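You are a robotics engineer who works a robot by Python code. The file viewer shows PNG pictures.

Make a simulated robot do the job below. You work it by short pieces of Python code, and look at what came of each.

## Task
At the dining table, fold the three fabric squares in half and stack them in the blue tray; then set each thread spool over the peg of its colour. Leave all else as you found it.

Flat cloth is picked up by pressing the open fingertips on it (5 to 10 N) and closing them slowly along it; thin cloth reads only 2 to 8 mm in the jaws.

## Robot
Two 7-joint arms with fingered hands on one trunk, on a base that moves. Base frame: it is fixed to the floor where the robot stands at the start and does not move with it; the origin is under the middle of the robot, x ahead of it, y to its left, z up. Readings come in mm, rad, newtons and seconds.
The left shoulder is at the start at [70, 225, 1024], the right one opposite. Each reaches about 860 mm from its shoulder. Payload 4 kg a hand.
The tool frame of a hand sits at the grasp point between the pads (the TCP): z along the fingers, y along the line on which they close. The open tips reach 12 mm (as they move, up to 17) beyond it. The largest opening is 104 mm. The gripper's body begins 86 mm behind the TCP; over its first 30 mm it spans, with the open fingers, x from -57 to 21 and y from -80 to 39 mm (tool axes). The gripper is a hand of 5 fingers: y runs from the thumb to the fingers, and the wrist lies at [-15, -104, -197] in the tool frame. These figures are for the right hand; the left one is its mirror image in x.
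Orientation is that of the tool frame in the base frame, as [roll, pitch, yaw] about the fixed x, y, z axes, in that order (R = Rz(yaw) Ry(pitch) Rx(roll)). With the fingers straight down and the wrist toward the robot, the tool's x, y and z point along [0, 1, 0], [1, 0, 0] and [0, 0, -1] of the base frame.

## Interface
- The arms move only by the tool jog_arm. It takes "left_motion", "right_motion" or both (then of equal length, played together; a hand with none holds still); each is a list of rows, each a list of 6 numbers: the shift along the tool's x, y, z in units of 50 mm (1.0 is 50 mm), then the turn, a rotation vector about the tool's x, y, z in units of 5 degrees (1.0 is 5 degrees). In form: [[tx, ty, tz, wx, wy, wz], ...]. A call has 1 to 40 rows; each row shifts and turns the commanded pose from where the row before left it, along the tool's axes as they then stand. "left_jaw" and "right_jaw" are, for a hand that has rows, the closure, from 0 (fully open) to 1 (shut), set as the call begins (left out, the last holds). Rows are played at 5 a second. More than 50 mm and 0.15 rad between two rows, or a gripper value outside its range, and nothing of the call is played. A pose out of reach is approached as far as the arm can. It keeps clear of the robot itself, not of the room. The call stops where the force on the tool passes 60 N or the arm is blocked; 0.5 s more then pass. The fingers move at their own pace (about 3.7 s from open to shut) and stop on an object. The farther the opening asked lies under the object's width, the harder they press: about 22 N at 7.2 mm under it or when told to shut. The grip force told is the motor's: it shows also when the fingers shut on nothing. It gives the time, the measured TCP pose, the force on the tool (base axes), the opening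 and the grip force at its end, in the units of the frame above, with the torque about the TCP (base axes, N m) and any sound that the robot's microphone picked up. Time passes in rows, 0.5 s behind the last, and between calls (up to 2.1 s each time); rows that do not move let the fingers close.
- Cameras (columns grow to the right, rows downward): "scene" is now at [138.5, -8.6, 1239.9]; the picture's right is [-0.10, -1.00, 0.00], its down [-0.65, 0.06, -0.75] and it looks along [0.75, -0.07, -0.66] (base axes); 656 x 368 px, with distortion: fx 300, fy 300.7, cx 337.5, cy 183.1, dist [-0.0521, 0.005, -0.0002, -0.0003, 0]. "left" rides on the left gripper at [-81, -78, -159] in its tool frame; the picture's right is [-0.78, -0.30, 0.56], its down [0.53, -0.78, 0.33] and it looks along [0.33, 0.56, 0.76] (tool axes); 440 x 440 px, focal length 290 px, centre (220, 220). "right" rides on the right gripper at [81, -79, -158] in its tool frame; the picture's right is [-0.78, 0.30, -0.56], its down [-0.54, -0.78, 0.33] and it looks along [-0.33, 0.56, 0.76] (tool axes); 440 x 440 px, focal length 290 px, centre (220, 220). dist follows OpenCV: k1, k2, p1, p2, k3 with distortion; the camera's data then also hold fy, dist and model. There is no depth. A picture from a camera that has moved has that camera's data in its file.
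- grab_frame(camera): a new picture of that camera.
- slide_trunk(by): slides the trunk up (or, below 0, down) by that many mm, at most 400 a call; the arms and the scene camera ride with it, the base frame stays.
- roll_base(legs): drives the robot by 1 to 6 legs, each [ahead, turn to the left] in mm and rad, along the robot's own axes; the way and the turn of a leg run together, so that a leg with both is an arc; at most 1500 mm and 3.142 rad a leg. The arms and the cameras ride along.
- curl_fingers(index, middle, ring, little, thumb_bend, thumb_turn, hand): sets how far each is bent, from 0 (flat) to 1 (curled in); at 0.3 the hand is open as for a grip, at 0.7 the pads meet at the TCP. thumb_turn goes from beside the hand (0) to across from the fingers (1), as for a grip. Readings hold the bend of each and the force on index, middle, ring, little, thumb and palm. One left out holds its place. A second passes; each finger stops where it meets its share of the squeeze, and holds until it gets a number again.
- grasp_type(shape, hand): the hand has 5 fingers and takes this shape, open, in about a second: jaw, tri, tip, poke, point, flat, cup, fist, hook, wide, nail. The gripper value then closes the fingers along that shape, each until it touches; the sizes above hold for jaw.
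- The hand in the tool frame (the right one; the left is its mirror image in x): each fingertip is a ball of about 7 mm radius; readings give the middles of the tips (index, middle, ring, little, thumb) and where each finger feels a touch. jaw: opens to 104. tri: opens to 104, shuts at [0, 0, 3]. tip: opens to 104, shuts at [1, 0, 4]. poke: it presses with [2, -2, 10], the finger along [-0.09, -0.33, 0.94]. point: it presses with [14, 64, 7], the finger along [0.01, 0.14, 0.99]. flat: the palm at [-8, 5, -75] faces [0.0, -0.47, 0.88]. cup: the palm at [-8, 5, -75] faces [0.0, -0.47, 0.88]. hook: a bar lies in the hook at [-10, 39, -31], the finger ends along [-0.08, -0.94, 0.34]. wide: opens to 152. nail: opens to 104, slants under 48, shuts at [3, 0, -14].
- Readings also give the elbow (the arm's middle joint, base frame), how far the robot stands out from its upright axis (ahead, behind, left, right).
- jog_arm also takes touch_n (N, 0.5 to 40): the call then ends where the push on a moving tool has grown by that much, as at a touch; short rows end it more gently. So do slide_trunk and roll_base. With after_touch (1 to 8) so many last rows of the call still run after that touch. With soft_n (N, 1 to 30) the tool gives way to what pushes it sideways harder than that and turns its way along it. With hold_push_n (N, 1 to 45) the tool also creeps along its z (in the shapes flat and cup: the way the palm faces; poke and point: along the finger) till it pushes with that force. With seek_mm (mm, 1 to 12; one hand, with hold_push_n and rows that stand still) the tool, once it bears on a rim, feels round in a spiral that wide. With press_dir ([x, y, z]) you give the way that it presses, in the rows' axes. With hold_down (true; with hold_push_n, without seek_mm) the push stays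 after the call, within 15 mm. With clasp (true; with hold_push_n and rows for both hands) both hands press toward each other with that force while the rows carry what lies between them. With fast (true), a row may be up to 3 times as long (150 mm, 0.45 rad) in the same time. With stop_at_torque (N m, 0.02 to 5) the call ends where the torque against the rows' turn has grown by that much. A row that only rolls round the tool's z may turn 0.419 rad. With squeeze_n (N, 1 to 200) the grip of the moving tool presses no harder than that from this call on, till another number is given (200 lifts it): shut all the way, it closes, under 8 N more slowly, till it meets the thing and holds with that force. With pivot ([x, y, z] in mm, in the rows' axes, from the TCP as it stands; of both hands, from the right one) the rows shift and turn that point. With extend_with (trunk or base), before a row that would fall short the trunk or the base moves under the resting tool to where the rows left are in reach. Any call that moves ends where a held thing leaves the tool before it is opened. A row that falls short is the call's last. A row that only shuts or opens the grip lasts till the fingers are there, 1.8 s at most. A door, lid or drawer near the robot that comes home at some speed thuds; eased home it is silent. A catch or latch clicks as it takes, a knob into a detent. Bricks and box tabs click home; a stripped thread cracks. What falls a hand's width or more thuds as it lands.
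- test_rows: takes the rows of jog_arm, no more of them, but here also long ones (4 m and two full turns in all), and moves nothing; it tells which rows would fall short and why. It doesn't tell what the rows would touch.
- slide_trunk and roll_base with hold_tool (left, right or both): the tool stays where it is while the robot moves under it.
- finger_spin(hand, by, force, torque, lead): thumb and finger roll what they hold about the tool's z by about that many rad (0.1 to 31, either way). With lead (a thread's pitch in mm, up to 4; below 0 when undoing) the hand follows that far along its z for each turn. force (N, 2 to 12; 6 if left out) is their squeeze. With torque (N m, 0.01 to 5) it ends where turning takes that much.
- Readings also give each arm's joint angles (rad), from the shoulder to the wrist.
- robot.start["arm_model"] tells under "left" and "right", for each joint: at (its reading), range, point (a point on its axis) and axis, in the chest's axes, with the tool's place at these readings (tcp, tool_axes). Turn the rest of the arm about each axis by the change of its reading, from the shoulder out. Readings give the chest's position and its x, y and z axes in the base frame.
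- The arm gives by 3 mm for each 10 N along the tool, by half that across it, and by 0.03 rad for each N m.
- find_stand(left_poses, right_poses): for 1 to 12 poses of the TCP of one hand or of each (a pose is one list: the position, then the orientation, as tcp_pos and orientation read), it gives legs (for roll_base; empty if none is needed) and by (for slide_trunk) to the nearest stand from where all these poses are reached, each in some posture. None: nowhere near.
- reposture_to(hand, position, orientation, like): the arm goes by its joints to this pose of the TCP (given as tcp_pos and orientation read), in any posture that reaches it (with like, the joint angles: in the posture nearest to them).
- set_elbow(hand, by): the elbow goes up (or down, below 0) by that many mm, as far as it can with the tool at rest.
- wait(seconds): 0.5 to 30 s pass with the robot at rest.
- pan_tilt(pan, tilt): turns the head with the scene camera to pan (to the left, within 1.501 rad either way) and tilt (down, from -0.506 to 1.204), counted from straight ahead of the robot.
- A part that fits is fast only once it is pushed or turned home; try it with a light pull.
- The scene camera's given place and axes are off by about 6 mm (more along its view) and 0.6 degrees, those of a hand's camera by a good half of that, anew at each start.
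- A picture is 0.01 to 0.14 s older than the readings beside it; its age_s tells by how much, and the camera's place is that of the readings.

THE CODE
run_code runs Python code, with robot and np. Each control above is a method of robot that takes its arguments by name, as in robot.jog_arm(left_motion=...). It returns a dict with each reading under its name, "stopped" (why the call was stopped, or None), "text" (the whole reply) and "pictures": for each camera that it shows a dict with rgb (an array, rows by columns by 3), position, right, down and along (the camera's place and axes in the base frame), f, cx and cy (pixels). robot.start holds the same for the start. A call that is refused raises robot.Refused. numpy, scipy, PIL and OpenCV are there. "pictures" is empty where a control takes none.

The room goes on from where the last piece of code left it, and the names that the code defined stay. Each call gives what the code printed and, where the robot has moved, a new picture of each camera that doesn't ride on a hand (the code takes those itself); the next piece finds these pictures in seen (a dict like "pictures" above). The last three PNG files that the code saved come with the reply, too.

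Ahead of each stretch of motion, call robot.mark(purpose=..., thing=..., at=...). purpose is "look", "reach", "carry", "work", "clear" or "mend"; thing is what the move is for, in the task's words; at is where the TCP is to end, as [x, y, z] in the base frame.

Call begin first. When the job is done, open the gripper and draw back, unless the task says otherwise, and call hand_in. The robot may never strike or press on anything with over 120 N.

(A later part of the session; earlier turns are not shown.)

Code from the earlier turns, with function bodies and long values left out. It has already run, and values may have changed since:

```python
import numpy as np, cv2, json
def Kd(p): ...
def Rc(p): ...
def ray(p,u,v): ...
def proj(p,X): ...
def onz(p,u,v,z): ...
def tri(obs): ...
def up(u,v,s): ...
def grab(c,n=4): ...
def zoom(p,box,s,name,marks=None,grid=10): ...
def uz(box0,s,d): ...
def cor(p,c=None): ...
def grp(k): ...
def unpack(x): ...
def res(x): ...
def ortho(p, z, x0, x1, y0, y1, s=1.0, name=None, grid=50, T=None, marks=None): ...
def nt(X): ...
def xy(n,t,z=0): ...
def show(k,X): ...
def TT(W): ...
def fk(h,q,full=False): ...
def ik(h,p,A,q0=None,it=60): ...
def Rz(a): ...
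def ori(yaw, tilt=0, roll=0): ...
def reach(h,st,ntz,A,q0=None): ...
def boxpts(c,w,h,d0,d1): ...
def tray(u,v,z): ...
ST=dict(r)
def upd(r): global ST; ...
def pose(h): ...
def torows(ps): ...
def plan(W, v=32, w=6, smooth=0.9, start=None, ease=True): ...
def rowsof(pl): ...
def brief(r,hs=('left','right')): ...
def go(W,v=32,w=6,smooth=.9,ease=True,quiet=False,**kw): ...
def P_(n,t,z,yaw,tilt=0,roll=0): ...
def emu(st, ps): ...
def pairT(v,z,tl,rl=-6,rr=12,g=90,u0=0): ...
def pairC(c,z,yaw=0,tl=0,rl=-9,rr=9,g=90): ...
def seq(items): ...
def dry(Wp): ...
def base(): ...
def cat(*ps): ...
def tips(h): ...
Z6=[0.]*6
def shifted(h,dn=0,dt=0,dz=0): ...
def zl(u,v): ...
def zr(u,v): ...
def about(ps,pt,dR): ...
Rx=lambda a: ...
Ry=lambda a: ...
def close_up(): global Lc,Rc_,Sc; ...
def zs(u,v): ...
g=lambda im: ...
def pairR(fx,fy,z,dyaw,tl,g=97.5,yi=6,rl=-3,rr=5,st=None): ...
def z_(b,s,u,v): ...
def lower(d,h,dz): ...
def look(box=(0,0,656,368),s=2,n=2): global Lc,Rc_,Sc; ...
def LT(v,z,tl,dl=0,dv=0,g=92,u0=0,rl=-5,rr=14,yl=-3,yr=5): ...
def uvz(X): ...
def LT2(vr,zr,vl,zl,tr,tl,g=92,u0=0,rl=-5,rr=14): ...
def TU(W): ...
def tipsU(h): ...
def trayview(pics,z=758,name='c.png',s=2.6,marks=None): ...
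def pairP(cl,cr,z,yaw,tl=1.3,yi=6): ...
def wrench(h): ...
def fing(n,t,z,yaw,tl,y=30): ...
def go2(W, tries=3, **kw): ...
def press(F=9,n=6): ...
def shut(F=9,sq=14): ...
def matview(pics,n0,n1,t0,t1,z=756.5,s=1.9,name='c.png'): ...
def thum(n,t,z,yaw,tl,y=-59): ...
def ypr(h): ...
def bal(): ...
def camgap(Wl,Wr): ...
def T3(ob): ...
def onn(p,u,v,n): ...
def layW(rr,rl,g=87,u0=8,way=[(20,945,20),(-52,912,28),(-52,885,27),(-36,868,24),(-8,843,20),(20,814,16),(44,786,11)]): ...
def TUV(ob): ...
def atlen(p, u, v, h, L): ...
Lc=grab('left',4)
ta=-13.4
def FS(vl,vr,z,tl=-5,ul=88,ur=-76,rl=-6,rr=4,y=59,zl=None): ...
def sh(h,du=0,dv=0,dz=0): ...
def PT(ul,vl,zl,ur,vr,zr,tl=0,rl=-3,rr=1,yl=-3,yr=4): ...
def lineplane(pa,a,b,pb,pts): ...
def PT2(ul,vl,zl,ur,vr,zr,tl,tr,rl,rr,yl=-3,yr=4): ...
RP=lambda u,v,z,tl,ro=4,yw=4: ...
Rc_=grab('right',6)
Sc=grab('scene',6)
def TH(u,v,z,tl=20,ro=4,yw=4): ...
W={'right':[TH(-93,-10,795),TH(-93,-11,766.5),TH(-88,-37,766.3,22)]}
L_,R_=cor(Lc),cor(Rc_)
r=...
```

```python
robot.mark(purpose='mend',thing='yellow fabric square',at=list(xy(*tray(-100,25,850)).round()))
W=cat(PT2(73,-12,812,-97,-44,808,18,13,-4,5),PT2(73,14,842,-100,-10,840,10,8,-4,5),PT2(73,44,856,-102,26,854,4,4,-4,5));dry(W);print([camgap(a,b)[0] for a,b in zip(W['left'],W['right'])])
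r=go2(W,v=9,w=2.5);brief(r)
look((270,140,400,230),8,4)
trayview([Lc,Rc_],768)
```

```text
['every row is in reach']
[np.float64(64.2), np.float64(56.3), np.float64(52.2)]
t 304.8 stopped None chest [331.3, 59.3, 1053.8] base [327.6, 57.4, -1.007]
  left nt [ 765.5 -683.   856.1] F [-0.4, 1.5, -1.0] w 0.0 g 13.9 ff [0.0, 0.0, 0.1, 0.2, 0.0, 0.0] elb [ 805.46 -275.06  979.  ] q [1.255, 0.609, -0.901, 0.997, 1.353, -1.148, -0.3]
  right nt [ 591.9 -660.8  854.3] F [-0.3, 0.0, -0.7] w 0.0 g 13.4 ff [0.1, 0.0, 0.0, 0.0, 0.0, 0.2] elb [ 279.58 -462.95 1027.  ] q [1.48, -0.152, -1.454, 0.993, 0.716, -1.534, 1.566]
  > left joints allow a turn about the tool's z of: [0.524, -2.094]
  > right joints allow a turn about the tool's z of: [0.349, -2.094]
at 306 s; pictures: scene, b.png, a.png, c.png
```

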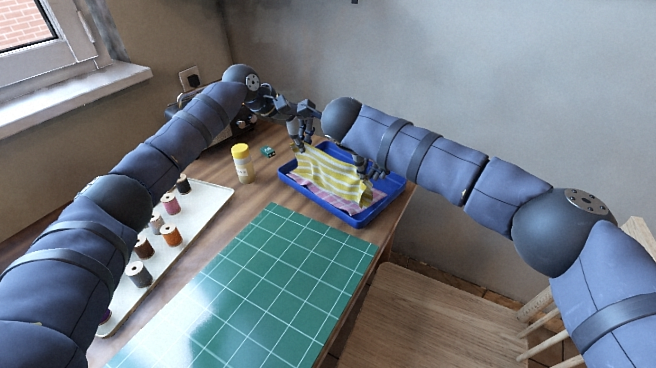

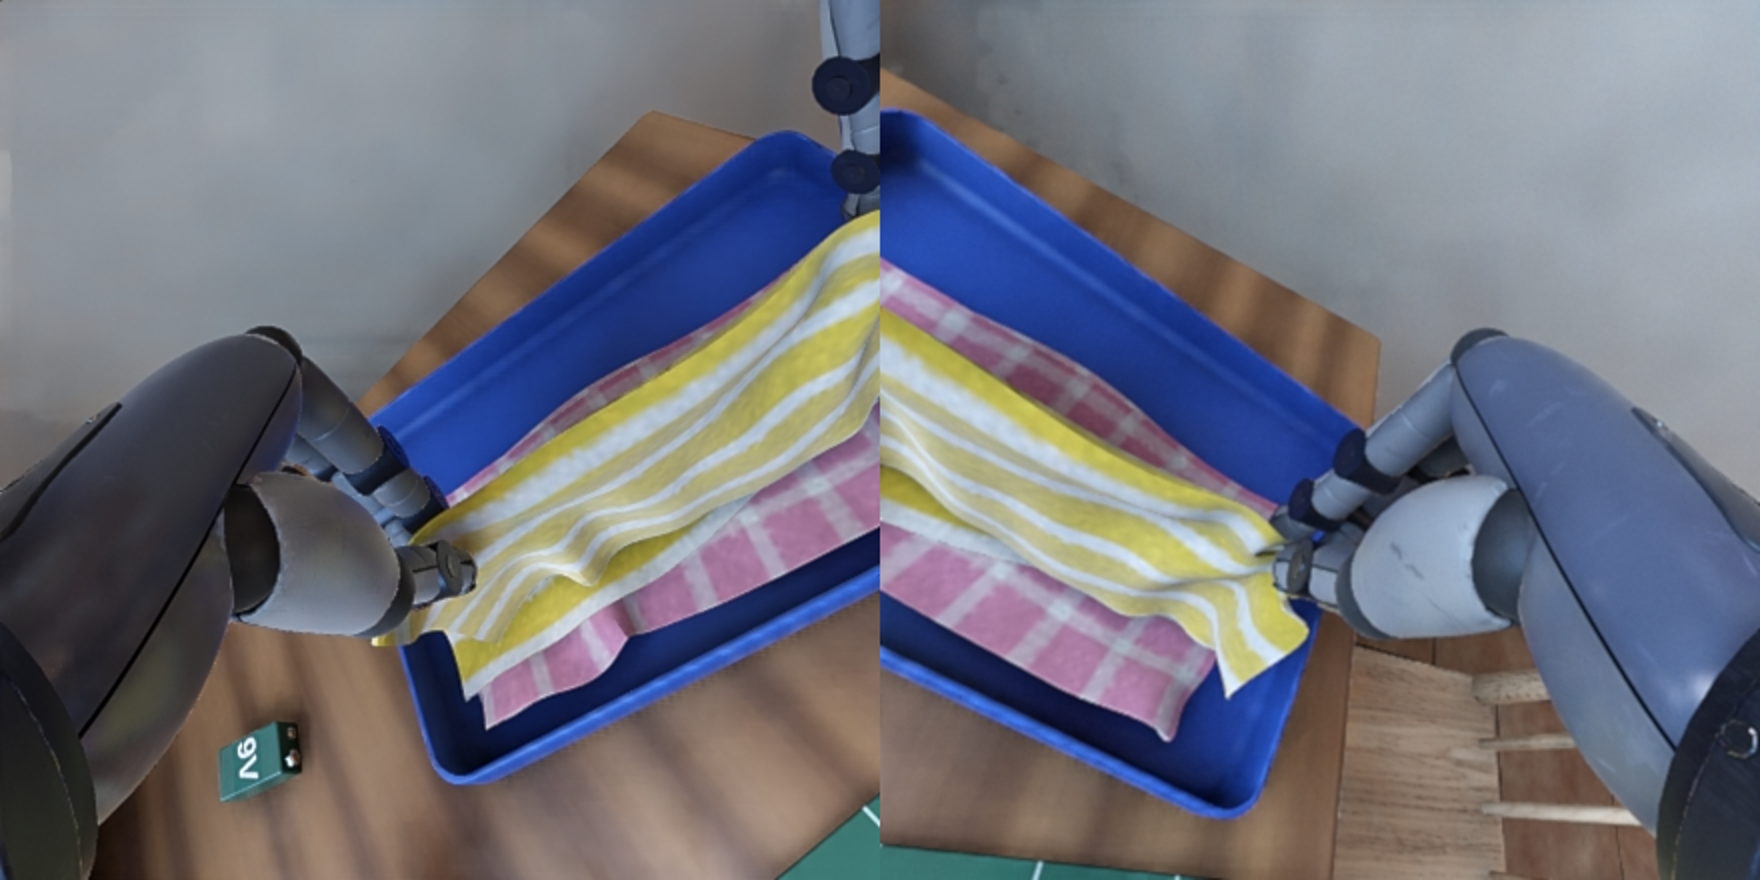

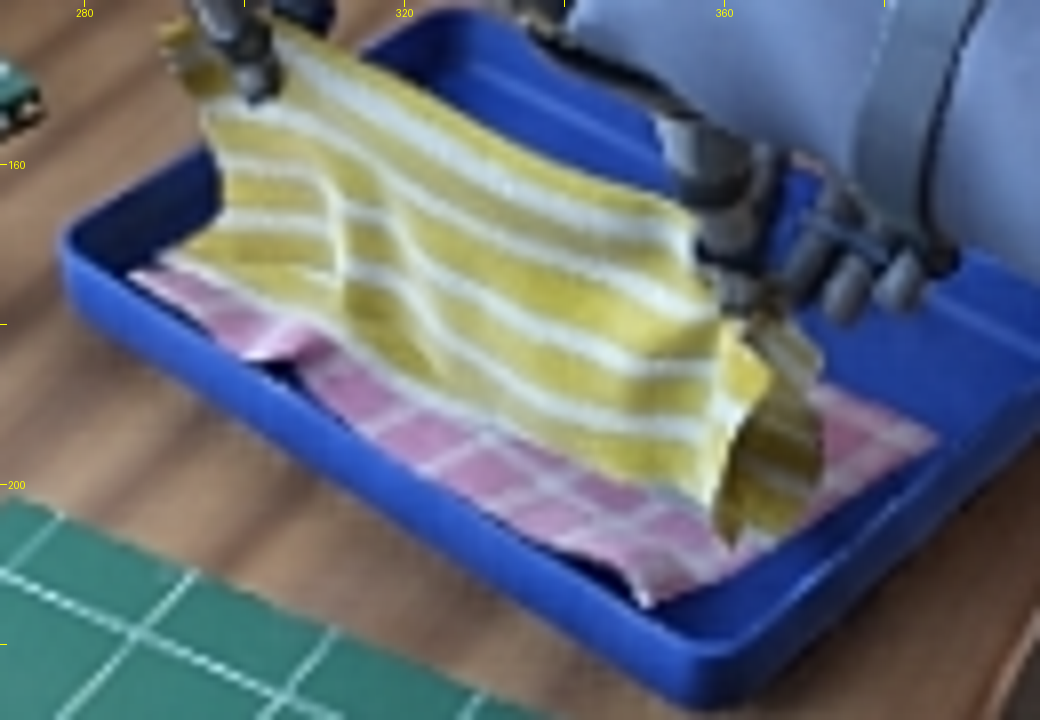

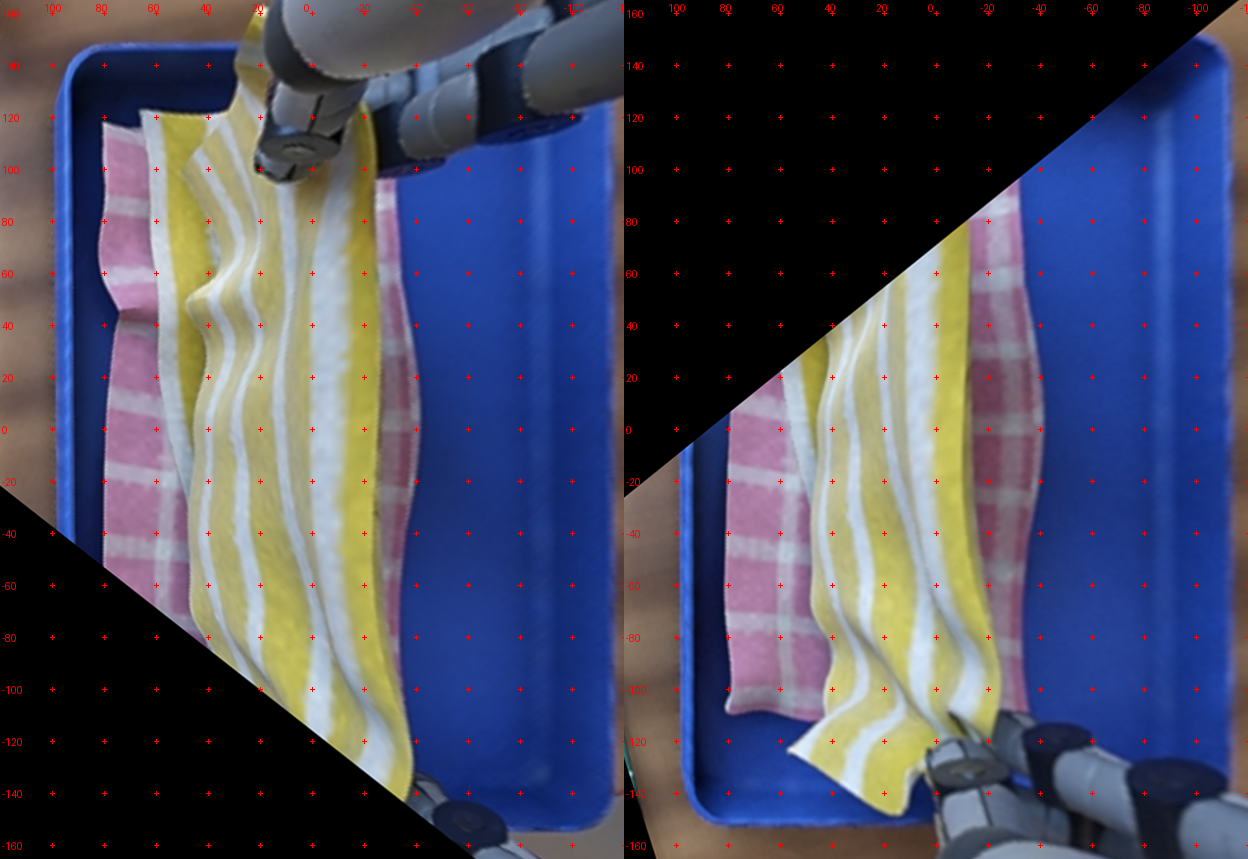

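```python
L_,R_,S_=cor(Lc),cor(Rc_),cor(Sc);print(TUV([(R_,173,349),(S_,361,207.5)]),TUV([(L_,245,321),(S_,296.5,172)]))
robot.mark(purpose='carry',thing='yellow fabric square',at=list(xy(*tray(-102,-20,785)).round()))
W=cat(PT2(74,56,849,-102,28,845,3,3,-4,4),PT2(74,44,835,-102,18,831,3,3,-4,4),PT2(74,20,811,-102,-3,807,4,3,-4,4),PT2(74,0,787,-102,-20,785,6,3,-4,4));dry(W);print([camgap(a,b)[0] for a,b in zip(W['left'],W['right'])])
r=go2(W,v=[5,7,7,6],w=2.5);brief(r)
look((270,140,400,230),8,4)
trayview([Lc,Rc_],768)
```

```text
[-119.4   60.2  782.3] [105.1  52.  765.7]
    ['every row is in reach']
[np.float64(54.3), np.float64(53.3), np.float64(53.2), np.float64(54.5)]
t 309.5 stopped None chest [331.3, 59.5, 1053.8] base [327.6, 57.4, -1.007]
  left nt [ 758.4 -725.9  787.2] F [-0.4, 1.6, -0.6] w 0.0 g 14.0 ff [0.0, 0.1, 0.0, 0.1, 0.0, 0.0] elb [ 761.85 -309.35  962.  ] q [1.223, 0.435, -0.878, 0.682, 1.356, -0.99, -0.513]
  right nt [ 582.  -704.   785.1] F [-0.2, 1.5, 0.6] w 0.0 g 13.8 ff [0.1, 0.0, 0.0, 0.1, 0.0, 0.0] elb [ 292.75 -451.43  995.  ] q [1.381, -0.201, -1.477, 0.737, 0.665, -1.33, 1.471]
  > left joints allow a turn about the tool's z of: [0.175, -1.745]
  > right joints allow a turn about the tool's z of: [0.175, -1.745]
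at 310 s; pictures: scene, b.png, a.png, c.png
```

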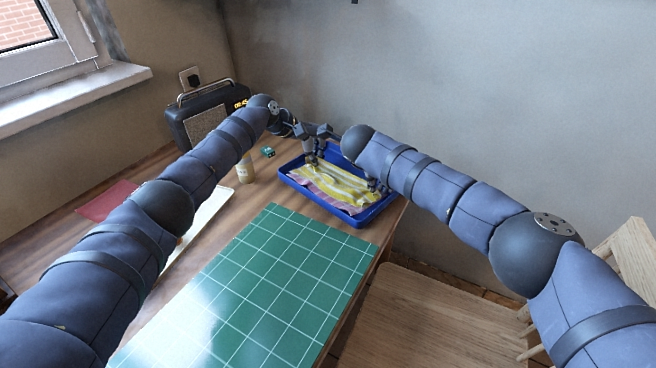

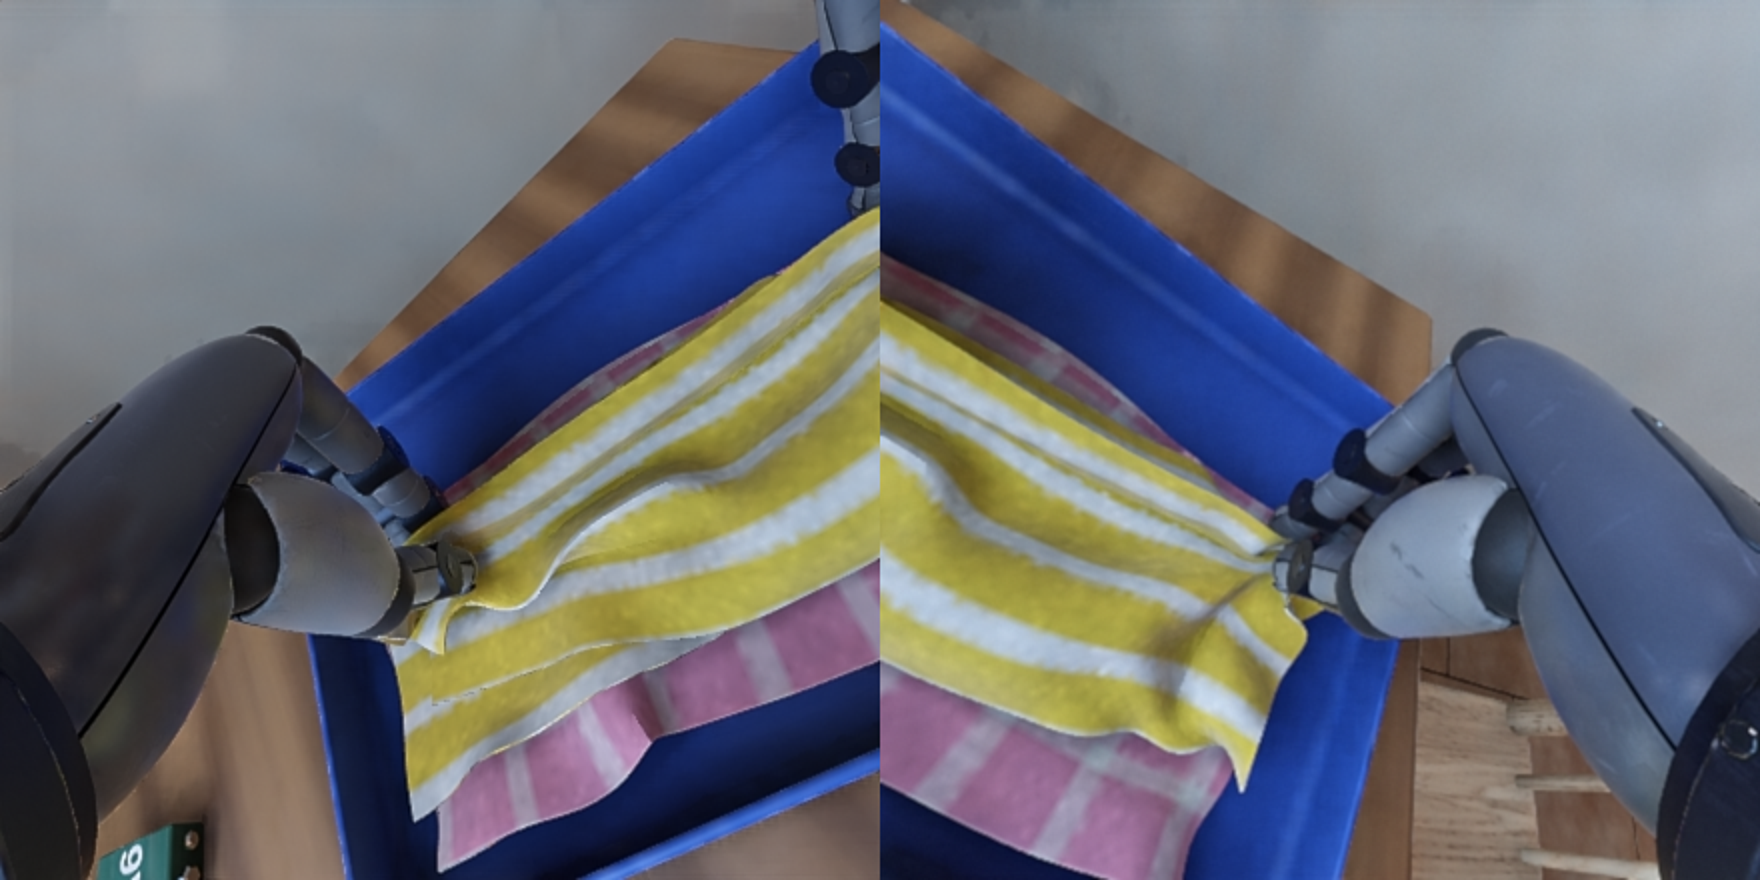

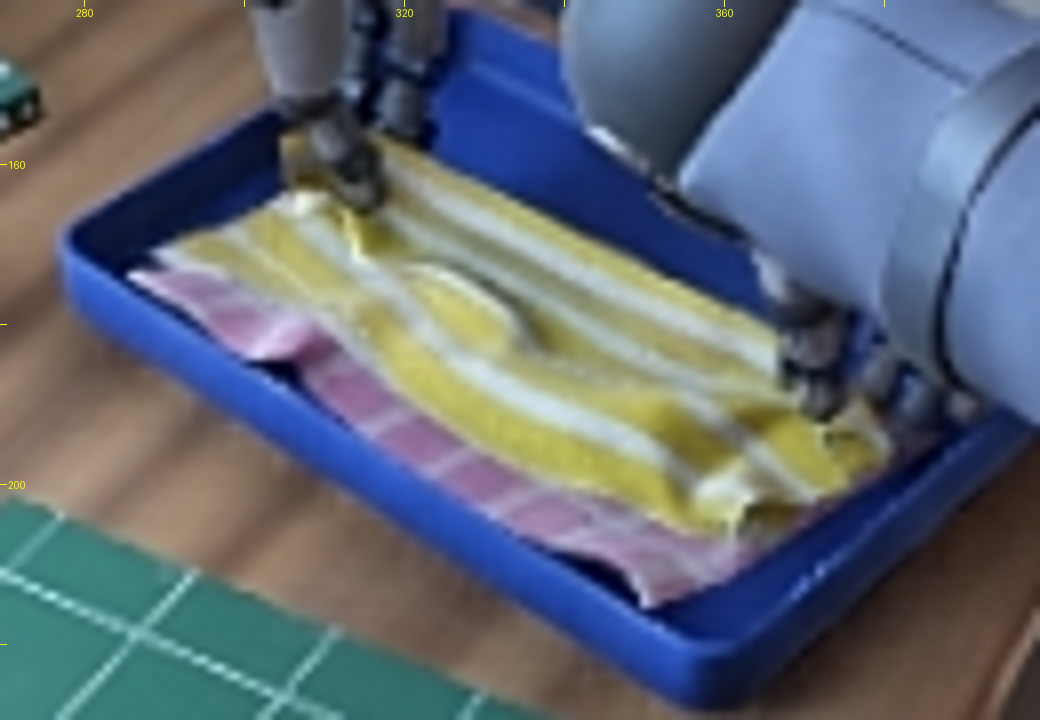

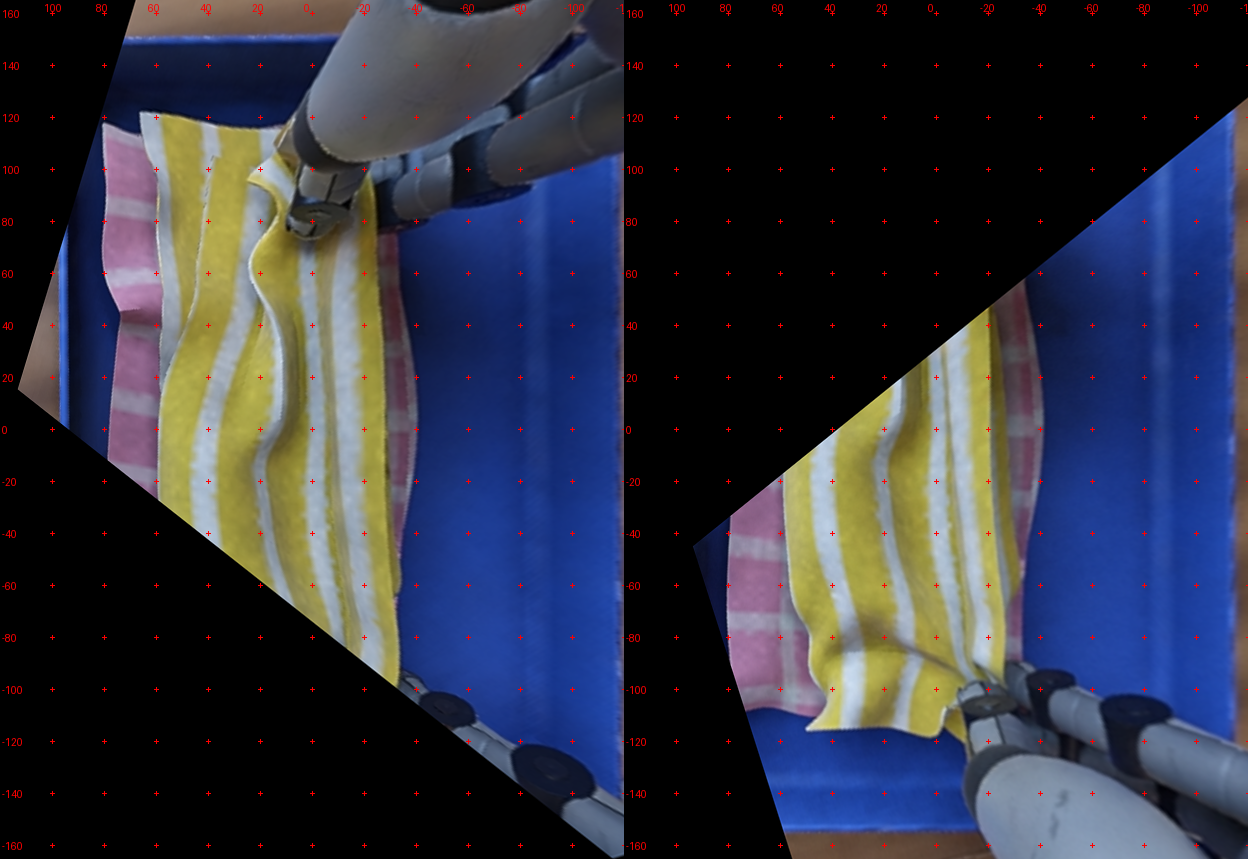

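```python
robot.mark(purpose='mend',thing='yellow fabric square',at=list(xy(*tray(77,58,868)).round()))
W=cat(PT2(75,12,822,-101,-6,815,4,3,-4,4),PT2(76,34,858,-99,14,845,3,3,-3,4),PT2(77,58,870,-98,32,855,3,3,-2,5));dry(W);print([camgap(a,b)[0] for a,b in zip(W['left'],W['right'])])
r=go2(W,v=10,w=2.5);brief(r)
look((270,140,400,230),8,4)
trayview([Lc,Rc_],768)
```

```text
['every row is in reach']
[np.float64(51.5), np.float64(48.8), np.float64(51.4)]
t 312.6 stopped None chest [331.5, 59.7, 1053.0] base [327.6, 57.4, -1.007]
  left nt [ 774.2 -669.9  870. ] F [-0.1, 2.3, -1.4] w 0.0 g 13.9 ff [0.0, 0.1, 0.0, 0.1, 0.0, 0.1] elb [ 817.37 -264.19  984.  ] q [1.267, 0.66, -0.911, 1.073, 1.339, -1.176, -0.264]
  right nt [ 597.7 -655.6  855.1] F [-1.6, 0.6, -1.6] w 0.0 g 14.2 ff [0.0, 0.1, 0.1, 0.1, 0.1, 0.0] elb [ 284.61 -460.37 1027.  ] q [1.48, -0.169, -1.443, 0.979, 0.719, -1.541, 1.562]
  > left joints allow a turn about the tool's z of: [0.698, -2.094]
  > right joints allow a turn about the tool's z of: [0.349, -2.094]
at 313 s; pictures: scene, b.png, a.png, c.png
```

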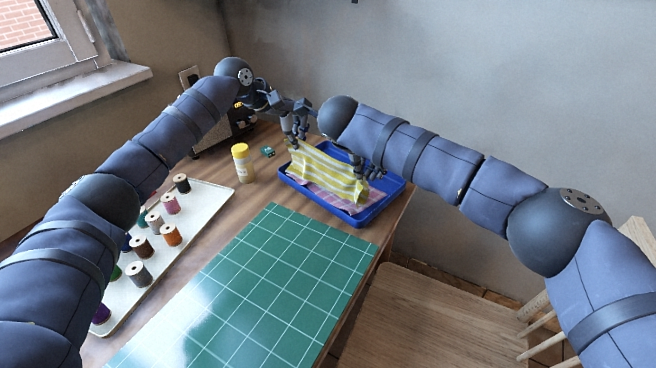

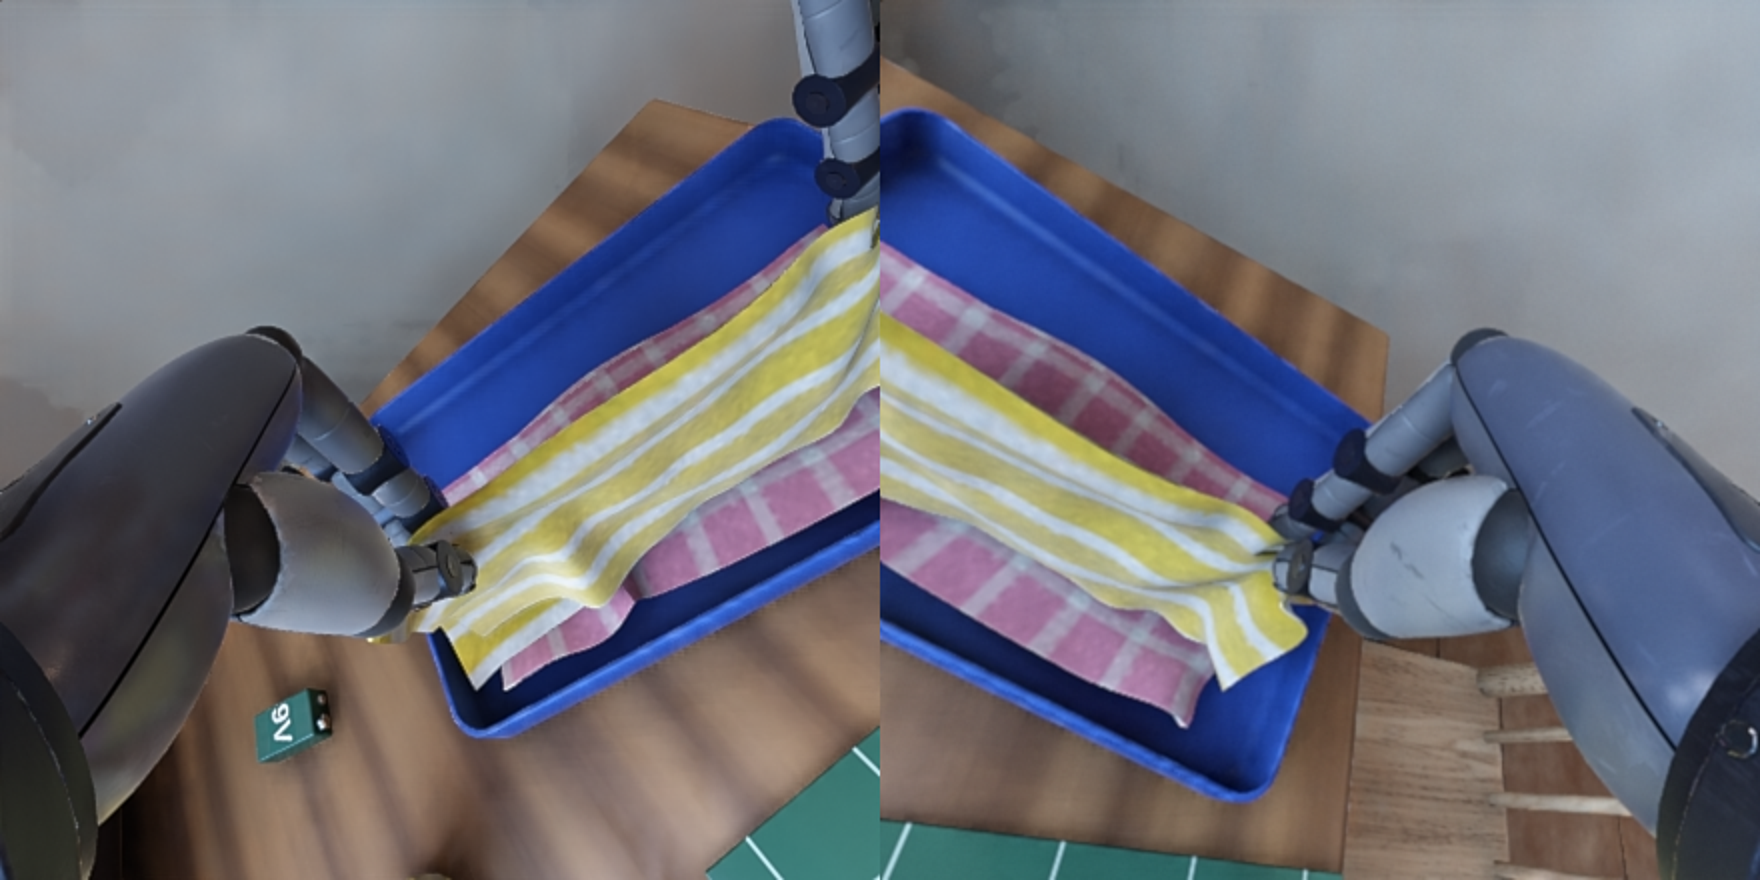

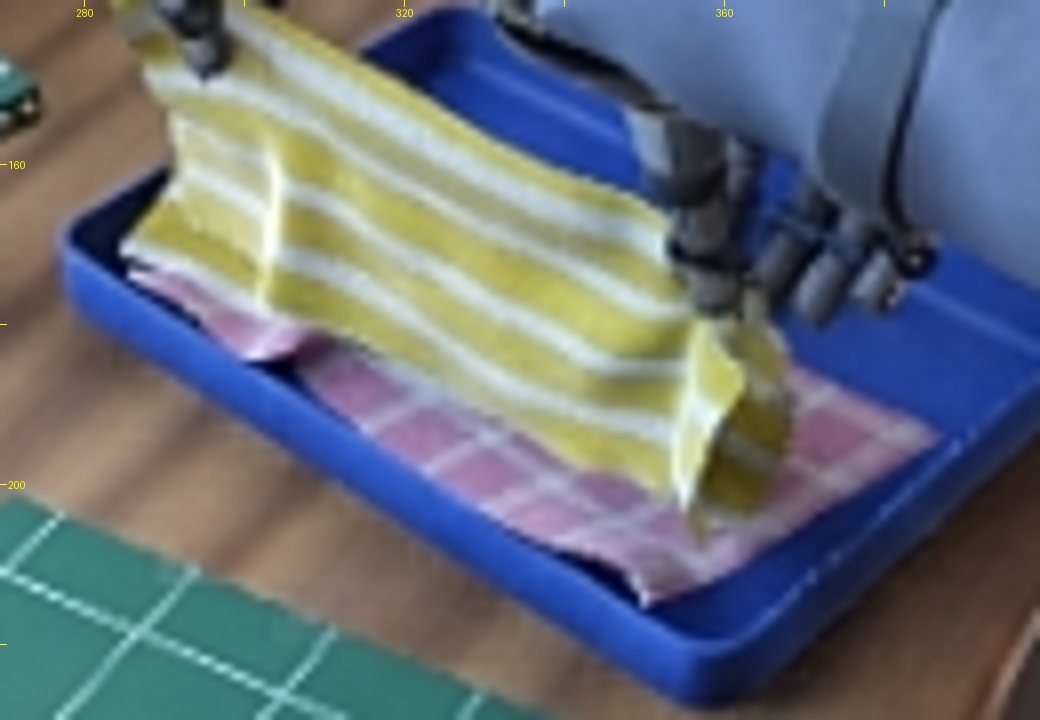

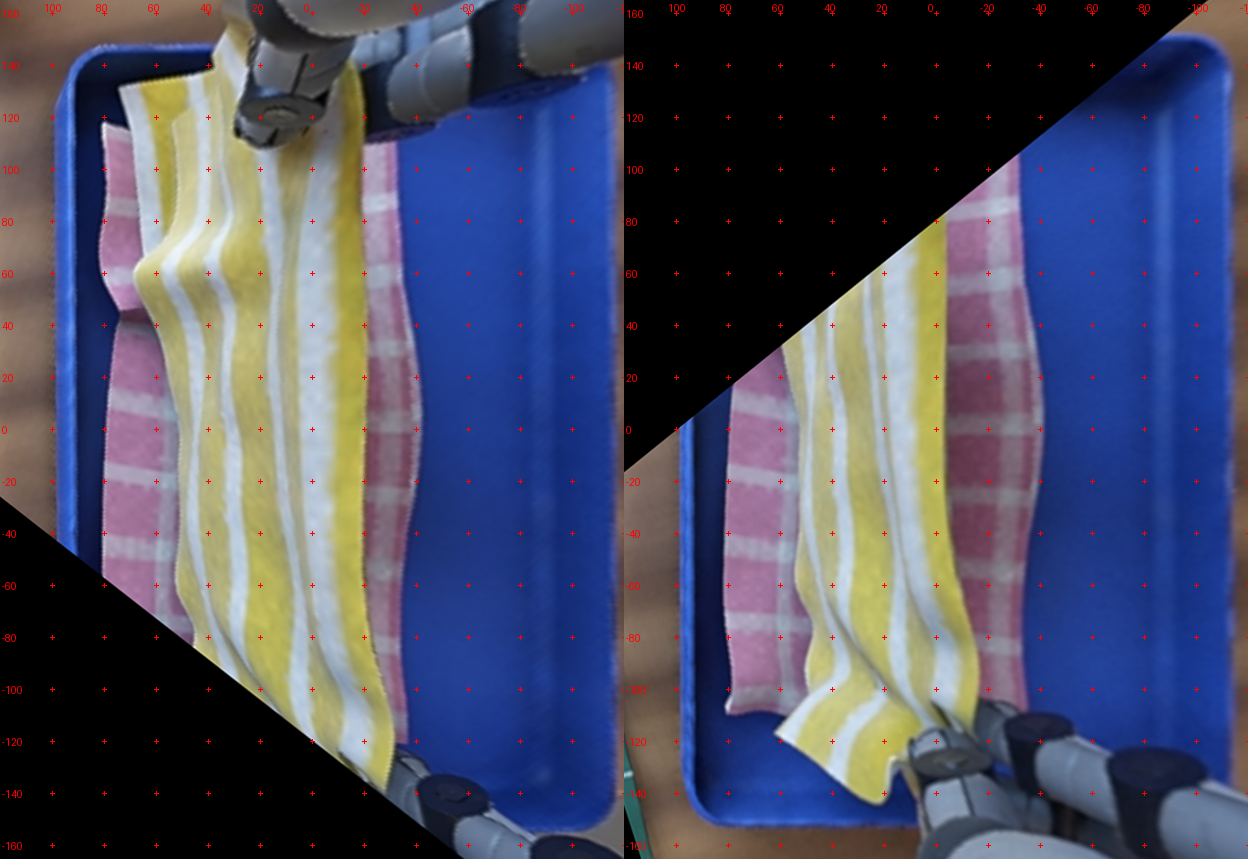

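```python
robot.mark(purpose='carry',thing='yellow fabric square',at=list(xy(*tray(-100,-30,783)).round()))
W=cat(PT2(78,64,863,-97,33,852,3,3,-2,5),PT2(78,64,850,-97,31,844,3,3,-2,5),PT2(77,51,835,-98,18,830,3,3,-3,5),PT2(76,24,810,-99,-5,806,4,3,-4,4),PT2(75,-4,785,-100,-30,783,6,3,-4,4));dry(W);print([camgap(a,b)[0] for a,b in zip(W['left'],W['right'])])
r=go2(W,v=[4,5,7,7,6],w=2.5,smooth=.6);brief(r)
look((270,140,400,230),8,4)
trayview([Lc,Rc_],768)
```

```text
['every row is in reach']
[np.float64(53.1), np.float64(53.7), np.float64(56.0), np.float64(55.3), np.float64(56.8)]
t 317.5 stopped None chest [331.2, 59.6, 1052.4] base [327.6, 57.4, -1.007]
  left nt [ 757.6 -730.1  785.3] F [0.7, 1.6, -1.0] w 0.0 g 13.9 ff [0.1, 0.0, 0.0, 0.0, 0.0, 0.1] elb [ 755.6  -315.74  964.  ] q [1.239, 0.41, -0.878, 0.63, 1.365, -0.988, -0.538]
  right nt [ 581.2 -713.9  782.8] F [-0.8, 0.4, 0.4] w 0.0 g 14.1 ff [0.0, 0.0, 0.0, 0.0, 0.0, 0.0] elb [ 299.04 -448.2   998.  ] q [1.393, -0.225, -1.497, 0.66, 0.696, -1.288, 1.442]
  > left joints allow a turn about the tool's z of: [0.175, -1.745]
  > right joints allow a turn about the tool's z of: [0.175, -1.571]
at 318 s; pictures: scene, b.png, a.png, c.png
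```

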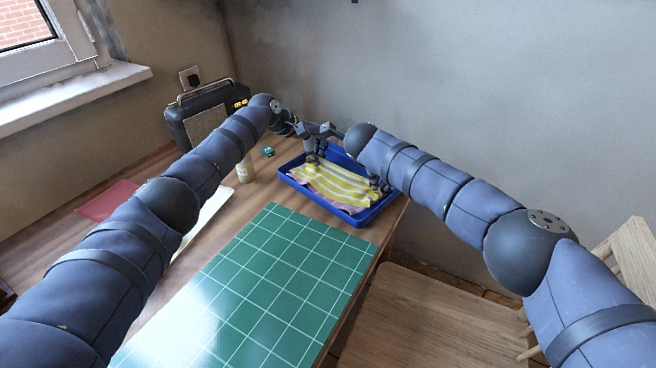

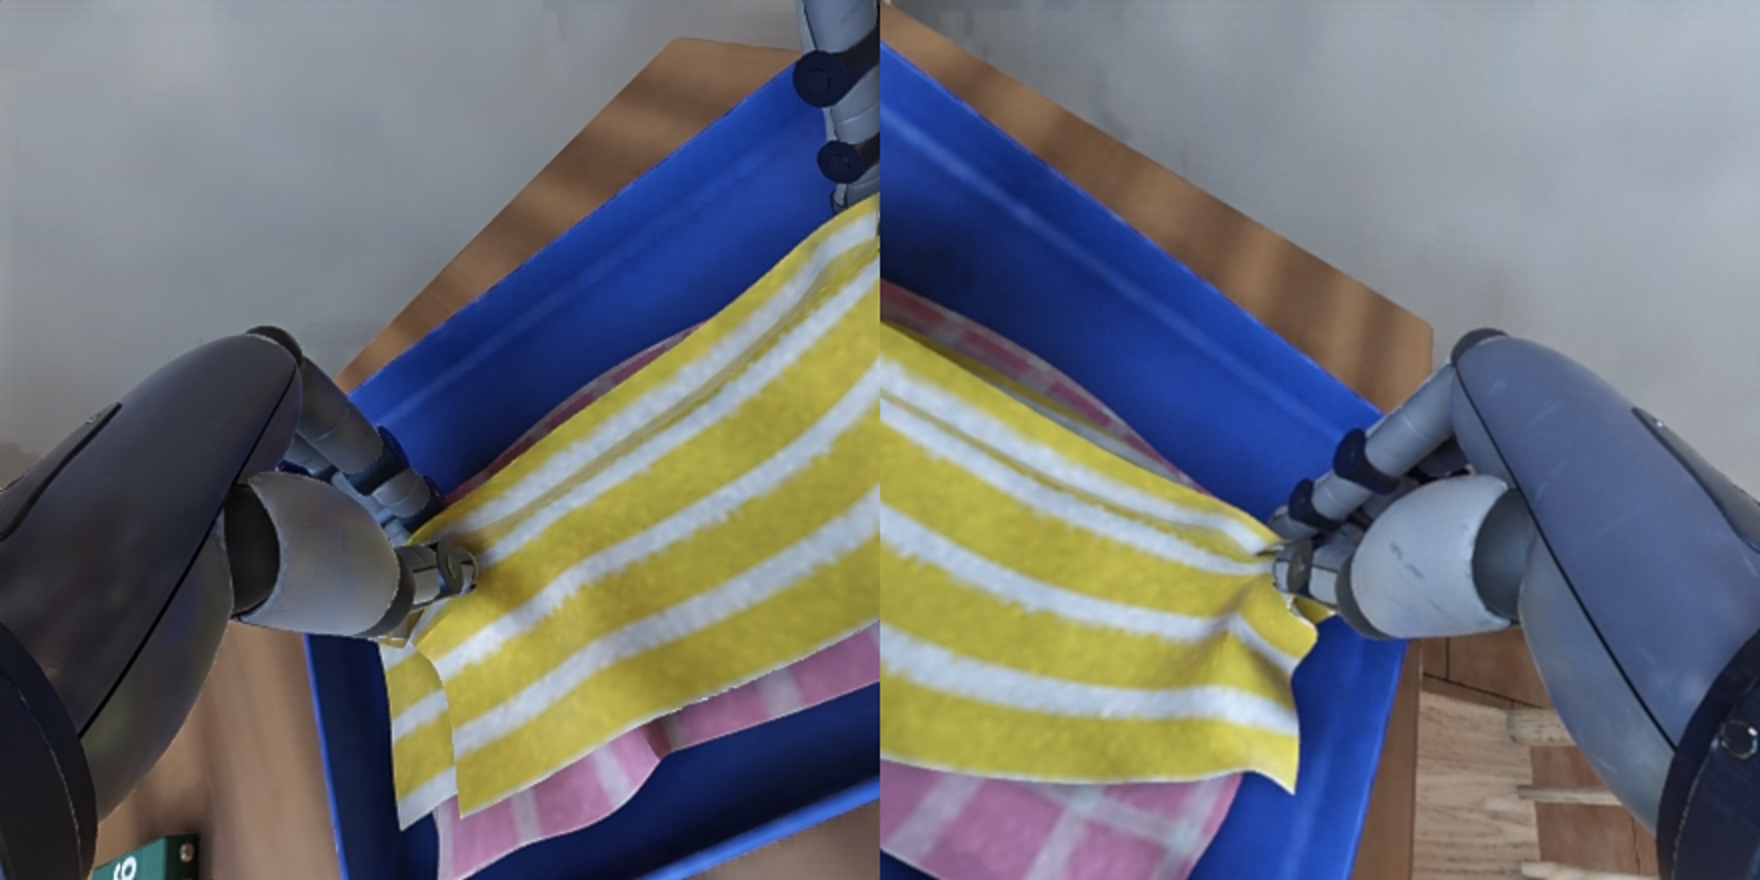

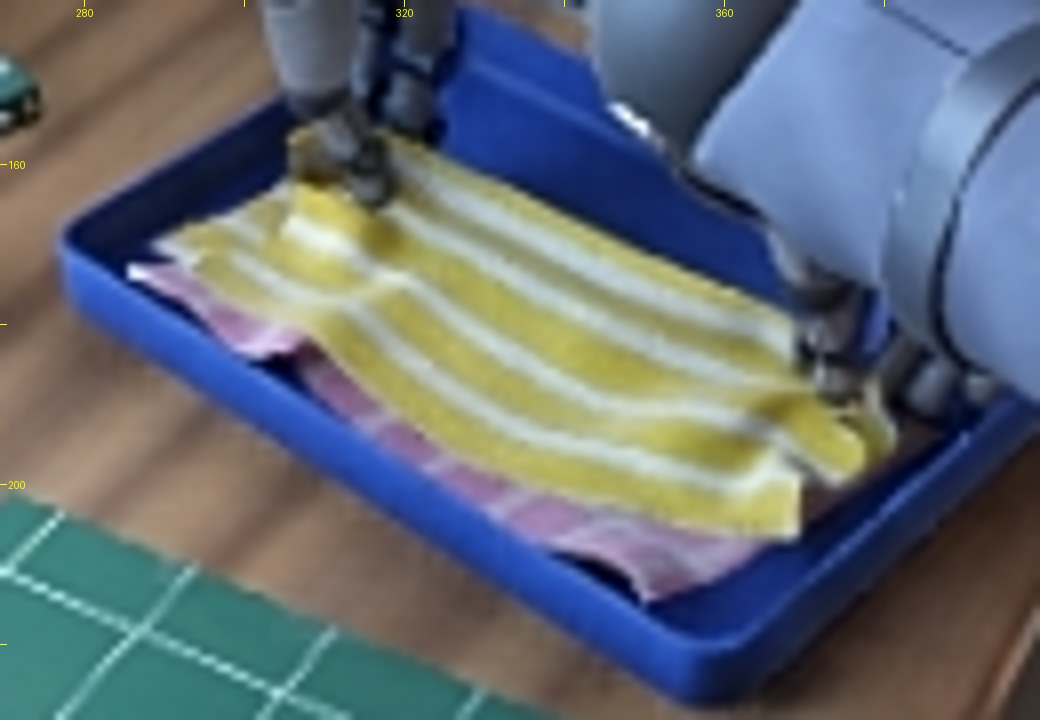

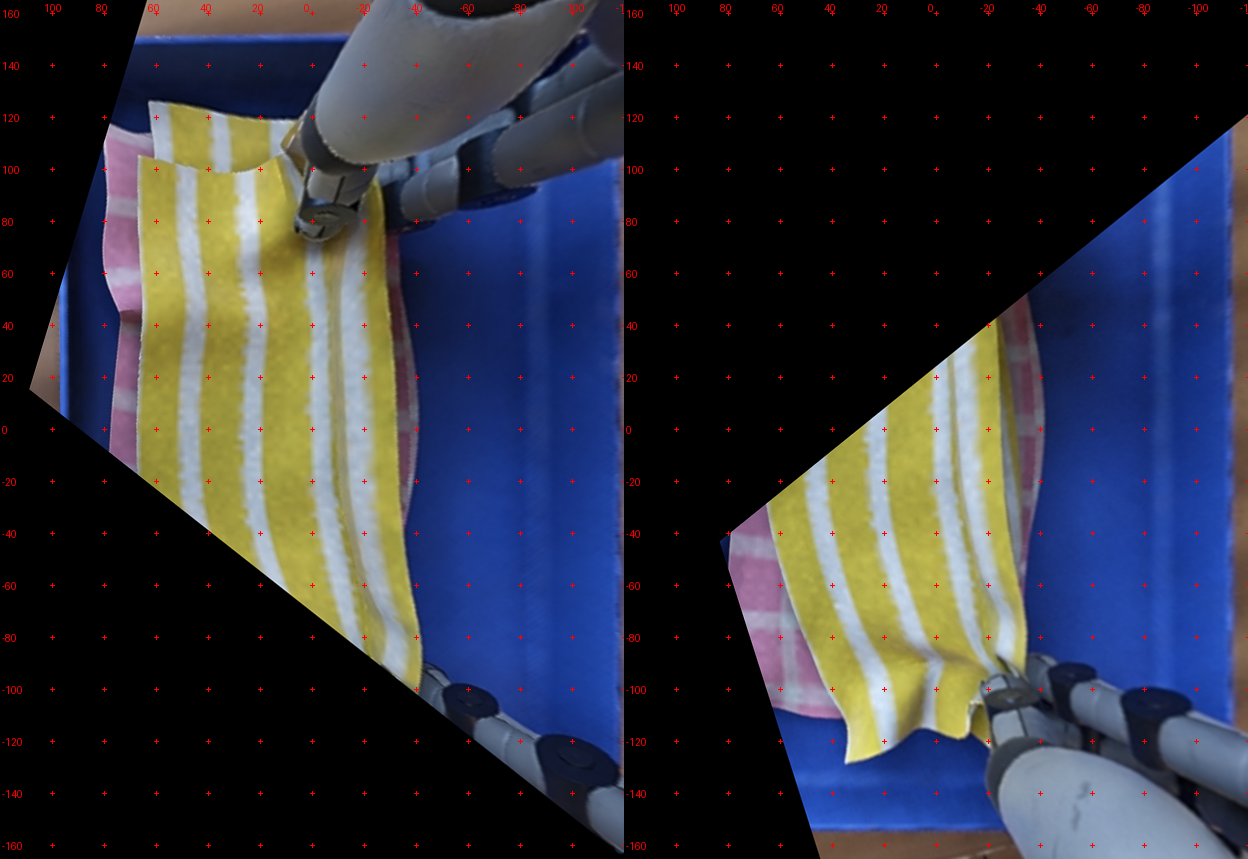

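```python
r=go2(cat(PT2(88,-12,781,-87,-36,779,8,4,-4,4)),v=4,w=2)
look((270,140,400,230),8,2);trayview([Lc,Rc_],768,name='d.png')
robot.mark(purpose='clear',thing='yellow fabric square',at=list(xy(*tray(-87,-58,825)).round()))
W=cat(PT2(88,-14,782,-87,-38,780,8,4,-4,4),PT2(88,-20,795,-87,-42,792,11,7,-4,4),PT2(88,-50,798,-87,-66,796,21,16,-4,4),PT2(88,-46,828,-87,-60,826,21,16,-4,4));dry(W);print([camgap(a,b)[0] for a,b in zip(W['left'],W['right'])])
r=go2(W,v=[1,6,7,10],w=2.5,smooth=.6,left_jaw=1-20/104,right_jaw=1-20/104);brief(r)
look((270,140,400,230),8,4)
trayview([Lc,Rc_],768)
```

```text
['every row is in reach']
[np.float64(57.7), np.float64(57.2), np.float64(57.7), np.float64(56.8)]
t 323.4 stopped None chest [331.4, 59.4, 1052.4] base [327.6, 57.4, -1.007]
  left nt [ 760.3 -774.5  827.5] F [1.7, 1.9, -1.8] w 21.1 g 0.1 ff [0.1, 0.0, 0.0, 0.1, 0.0, 0.0] elb [ 743.04 -325.36  968.  ] q [1.251, 0.358, -0.707, 0.511, 1.487, -0.848, -0.794]
  right nt [ 587.4 -746.7  825.2] F [1.7, -0.8, -0.7] w 22.1 g 0.0 ff [0.0, 0.0, 0.0, 0.1, 0.0, 0.1] elb [ 312.27 -443.01 1011.  ] q [1.436, -0.267, -1.562, 0.623, 0.536, -1.258, 1.515]
  > left joints allow a turn about the tool's z of: [0.0, -1.745]
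  > right joints allow a turn about the tool's z of: [0.0, -1.571]
at 323 s; pictures: scene, b.png, a.png, c.png
```

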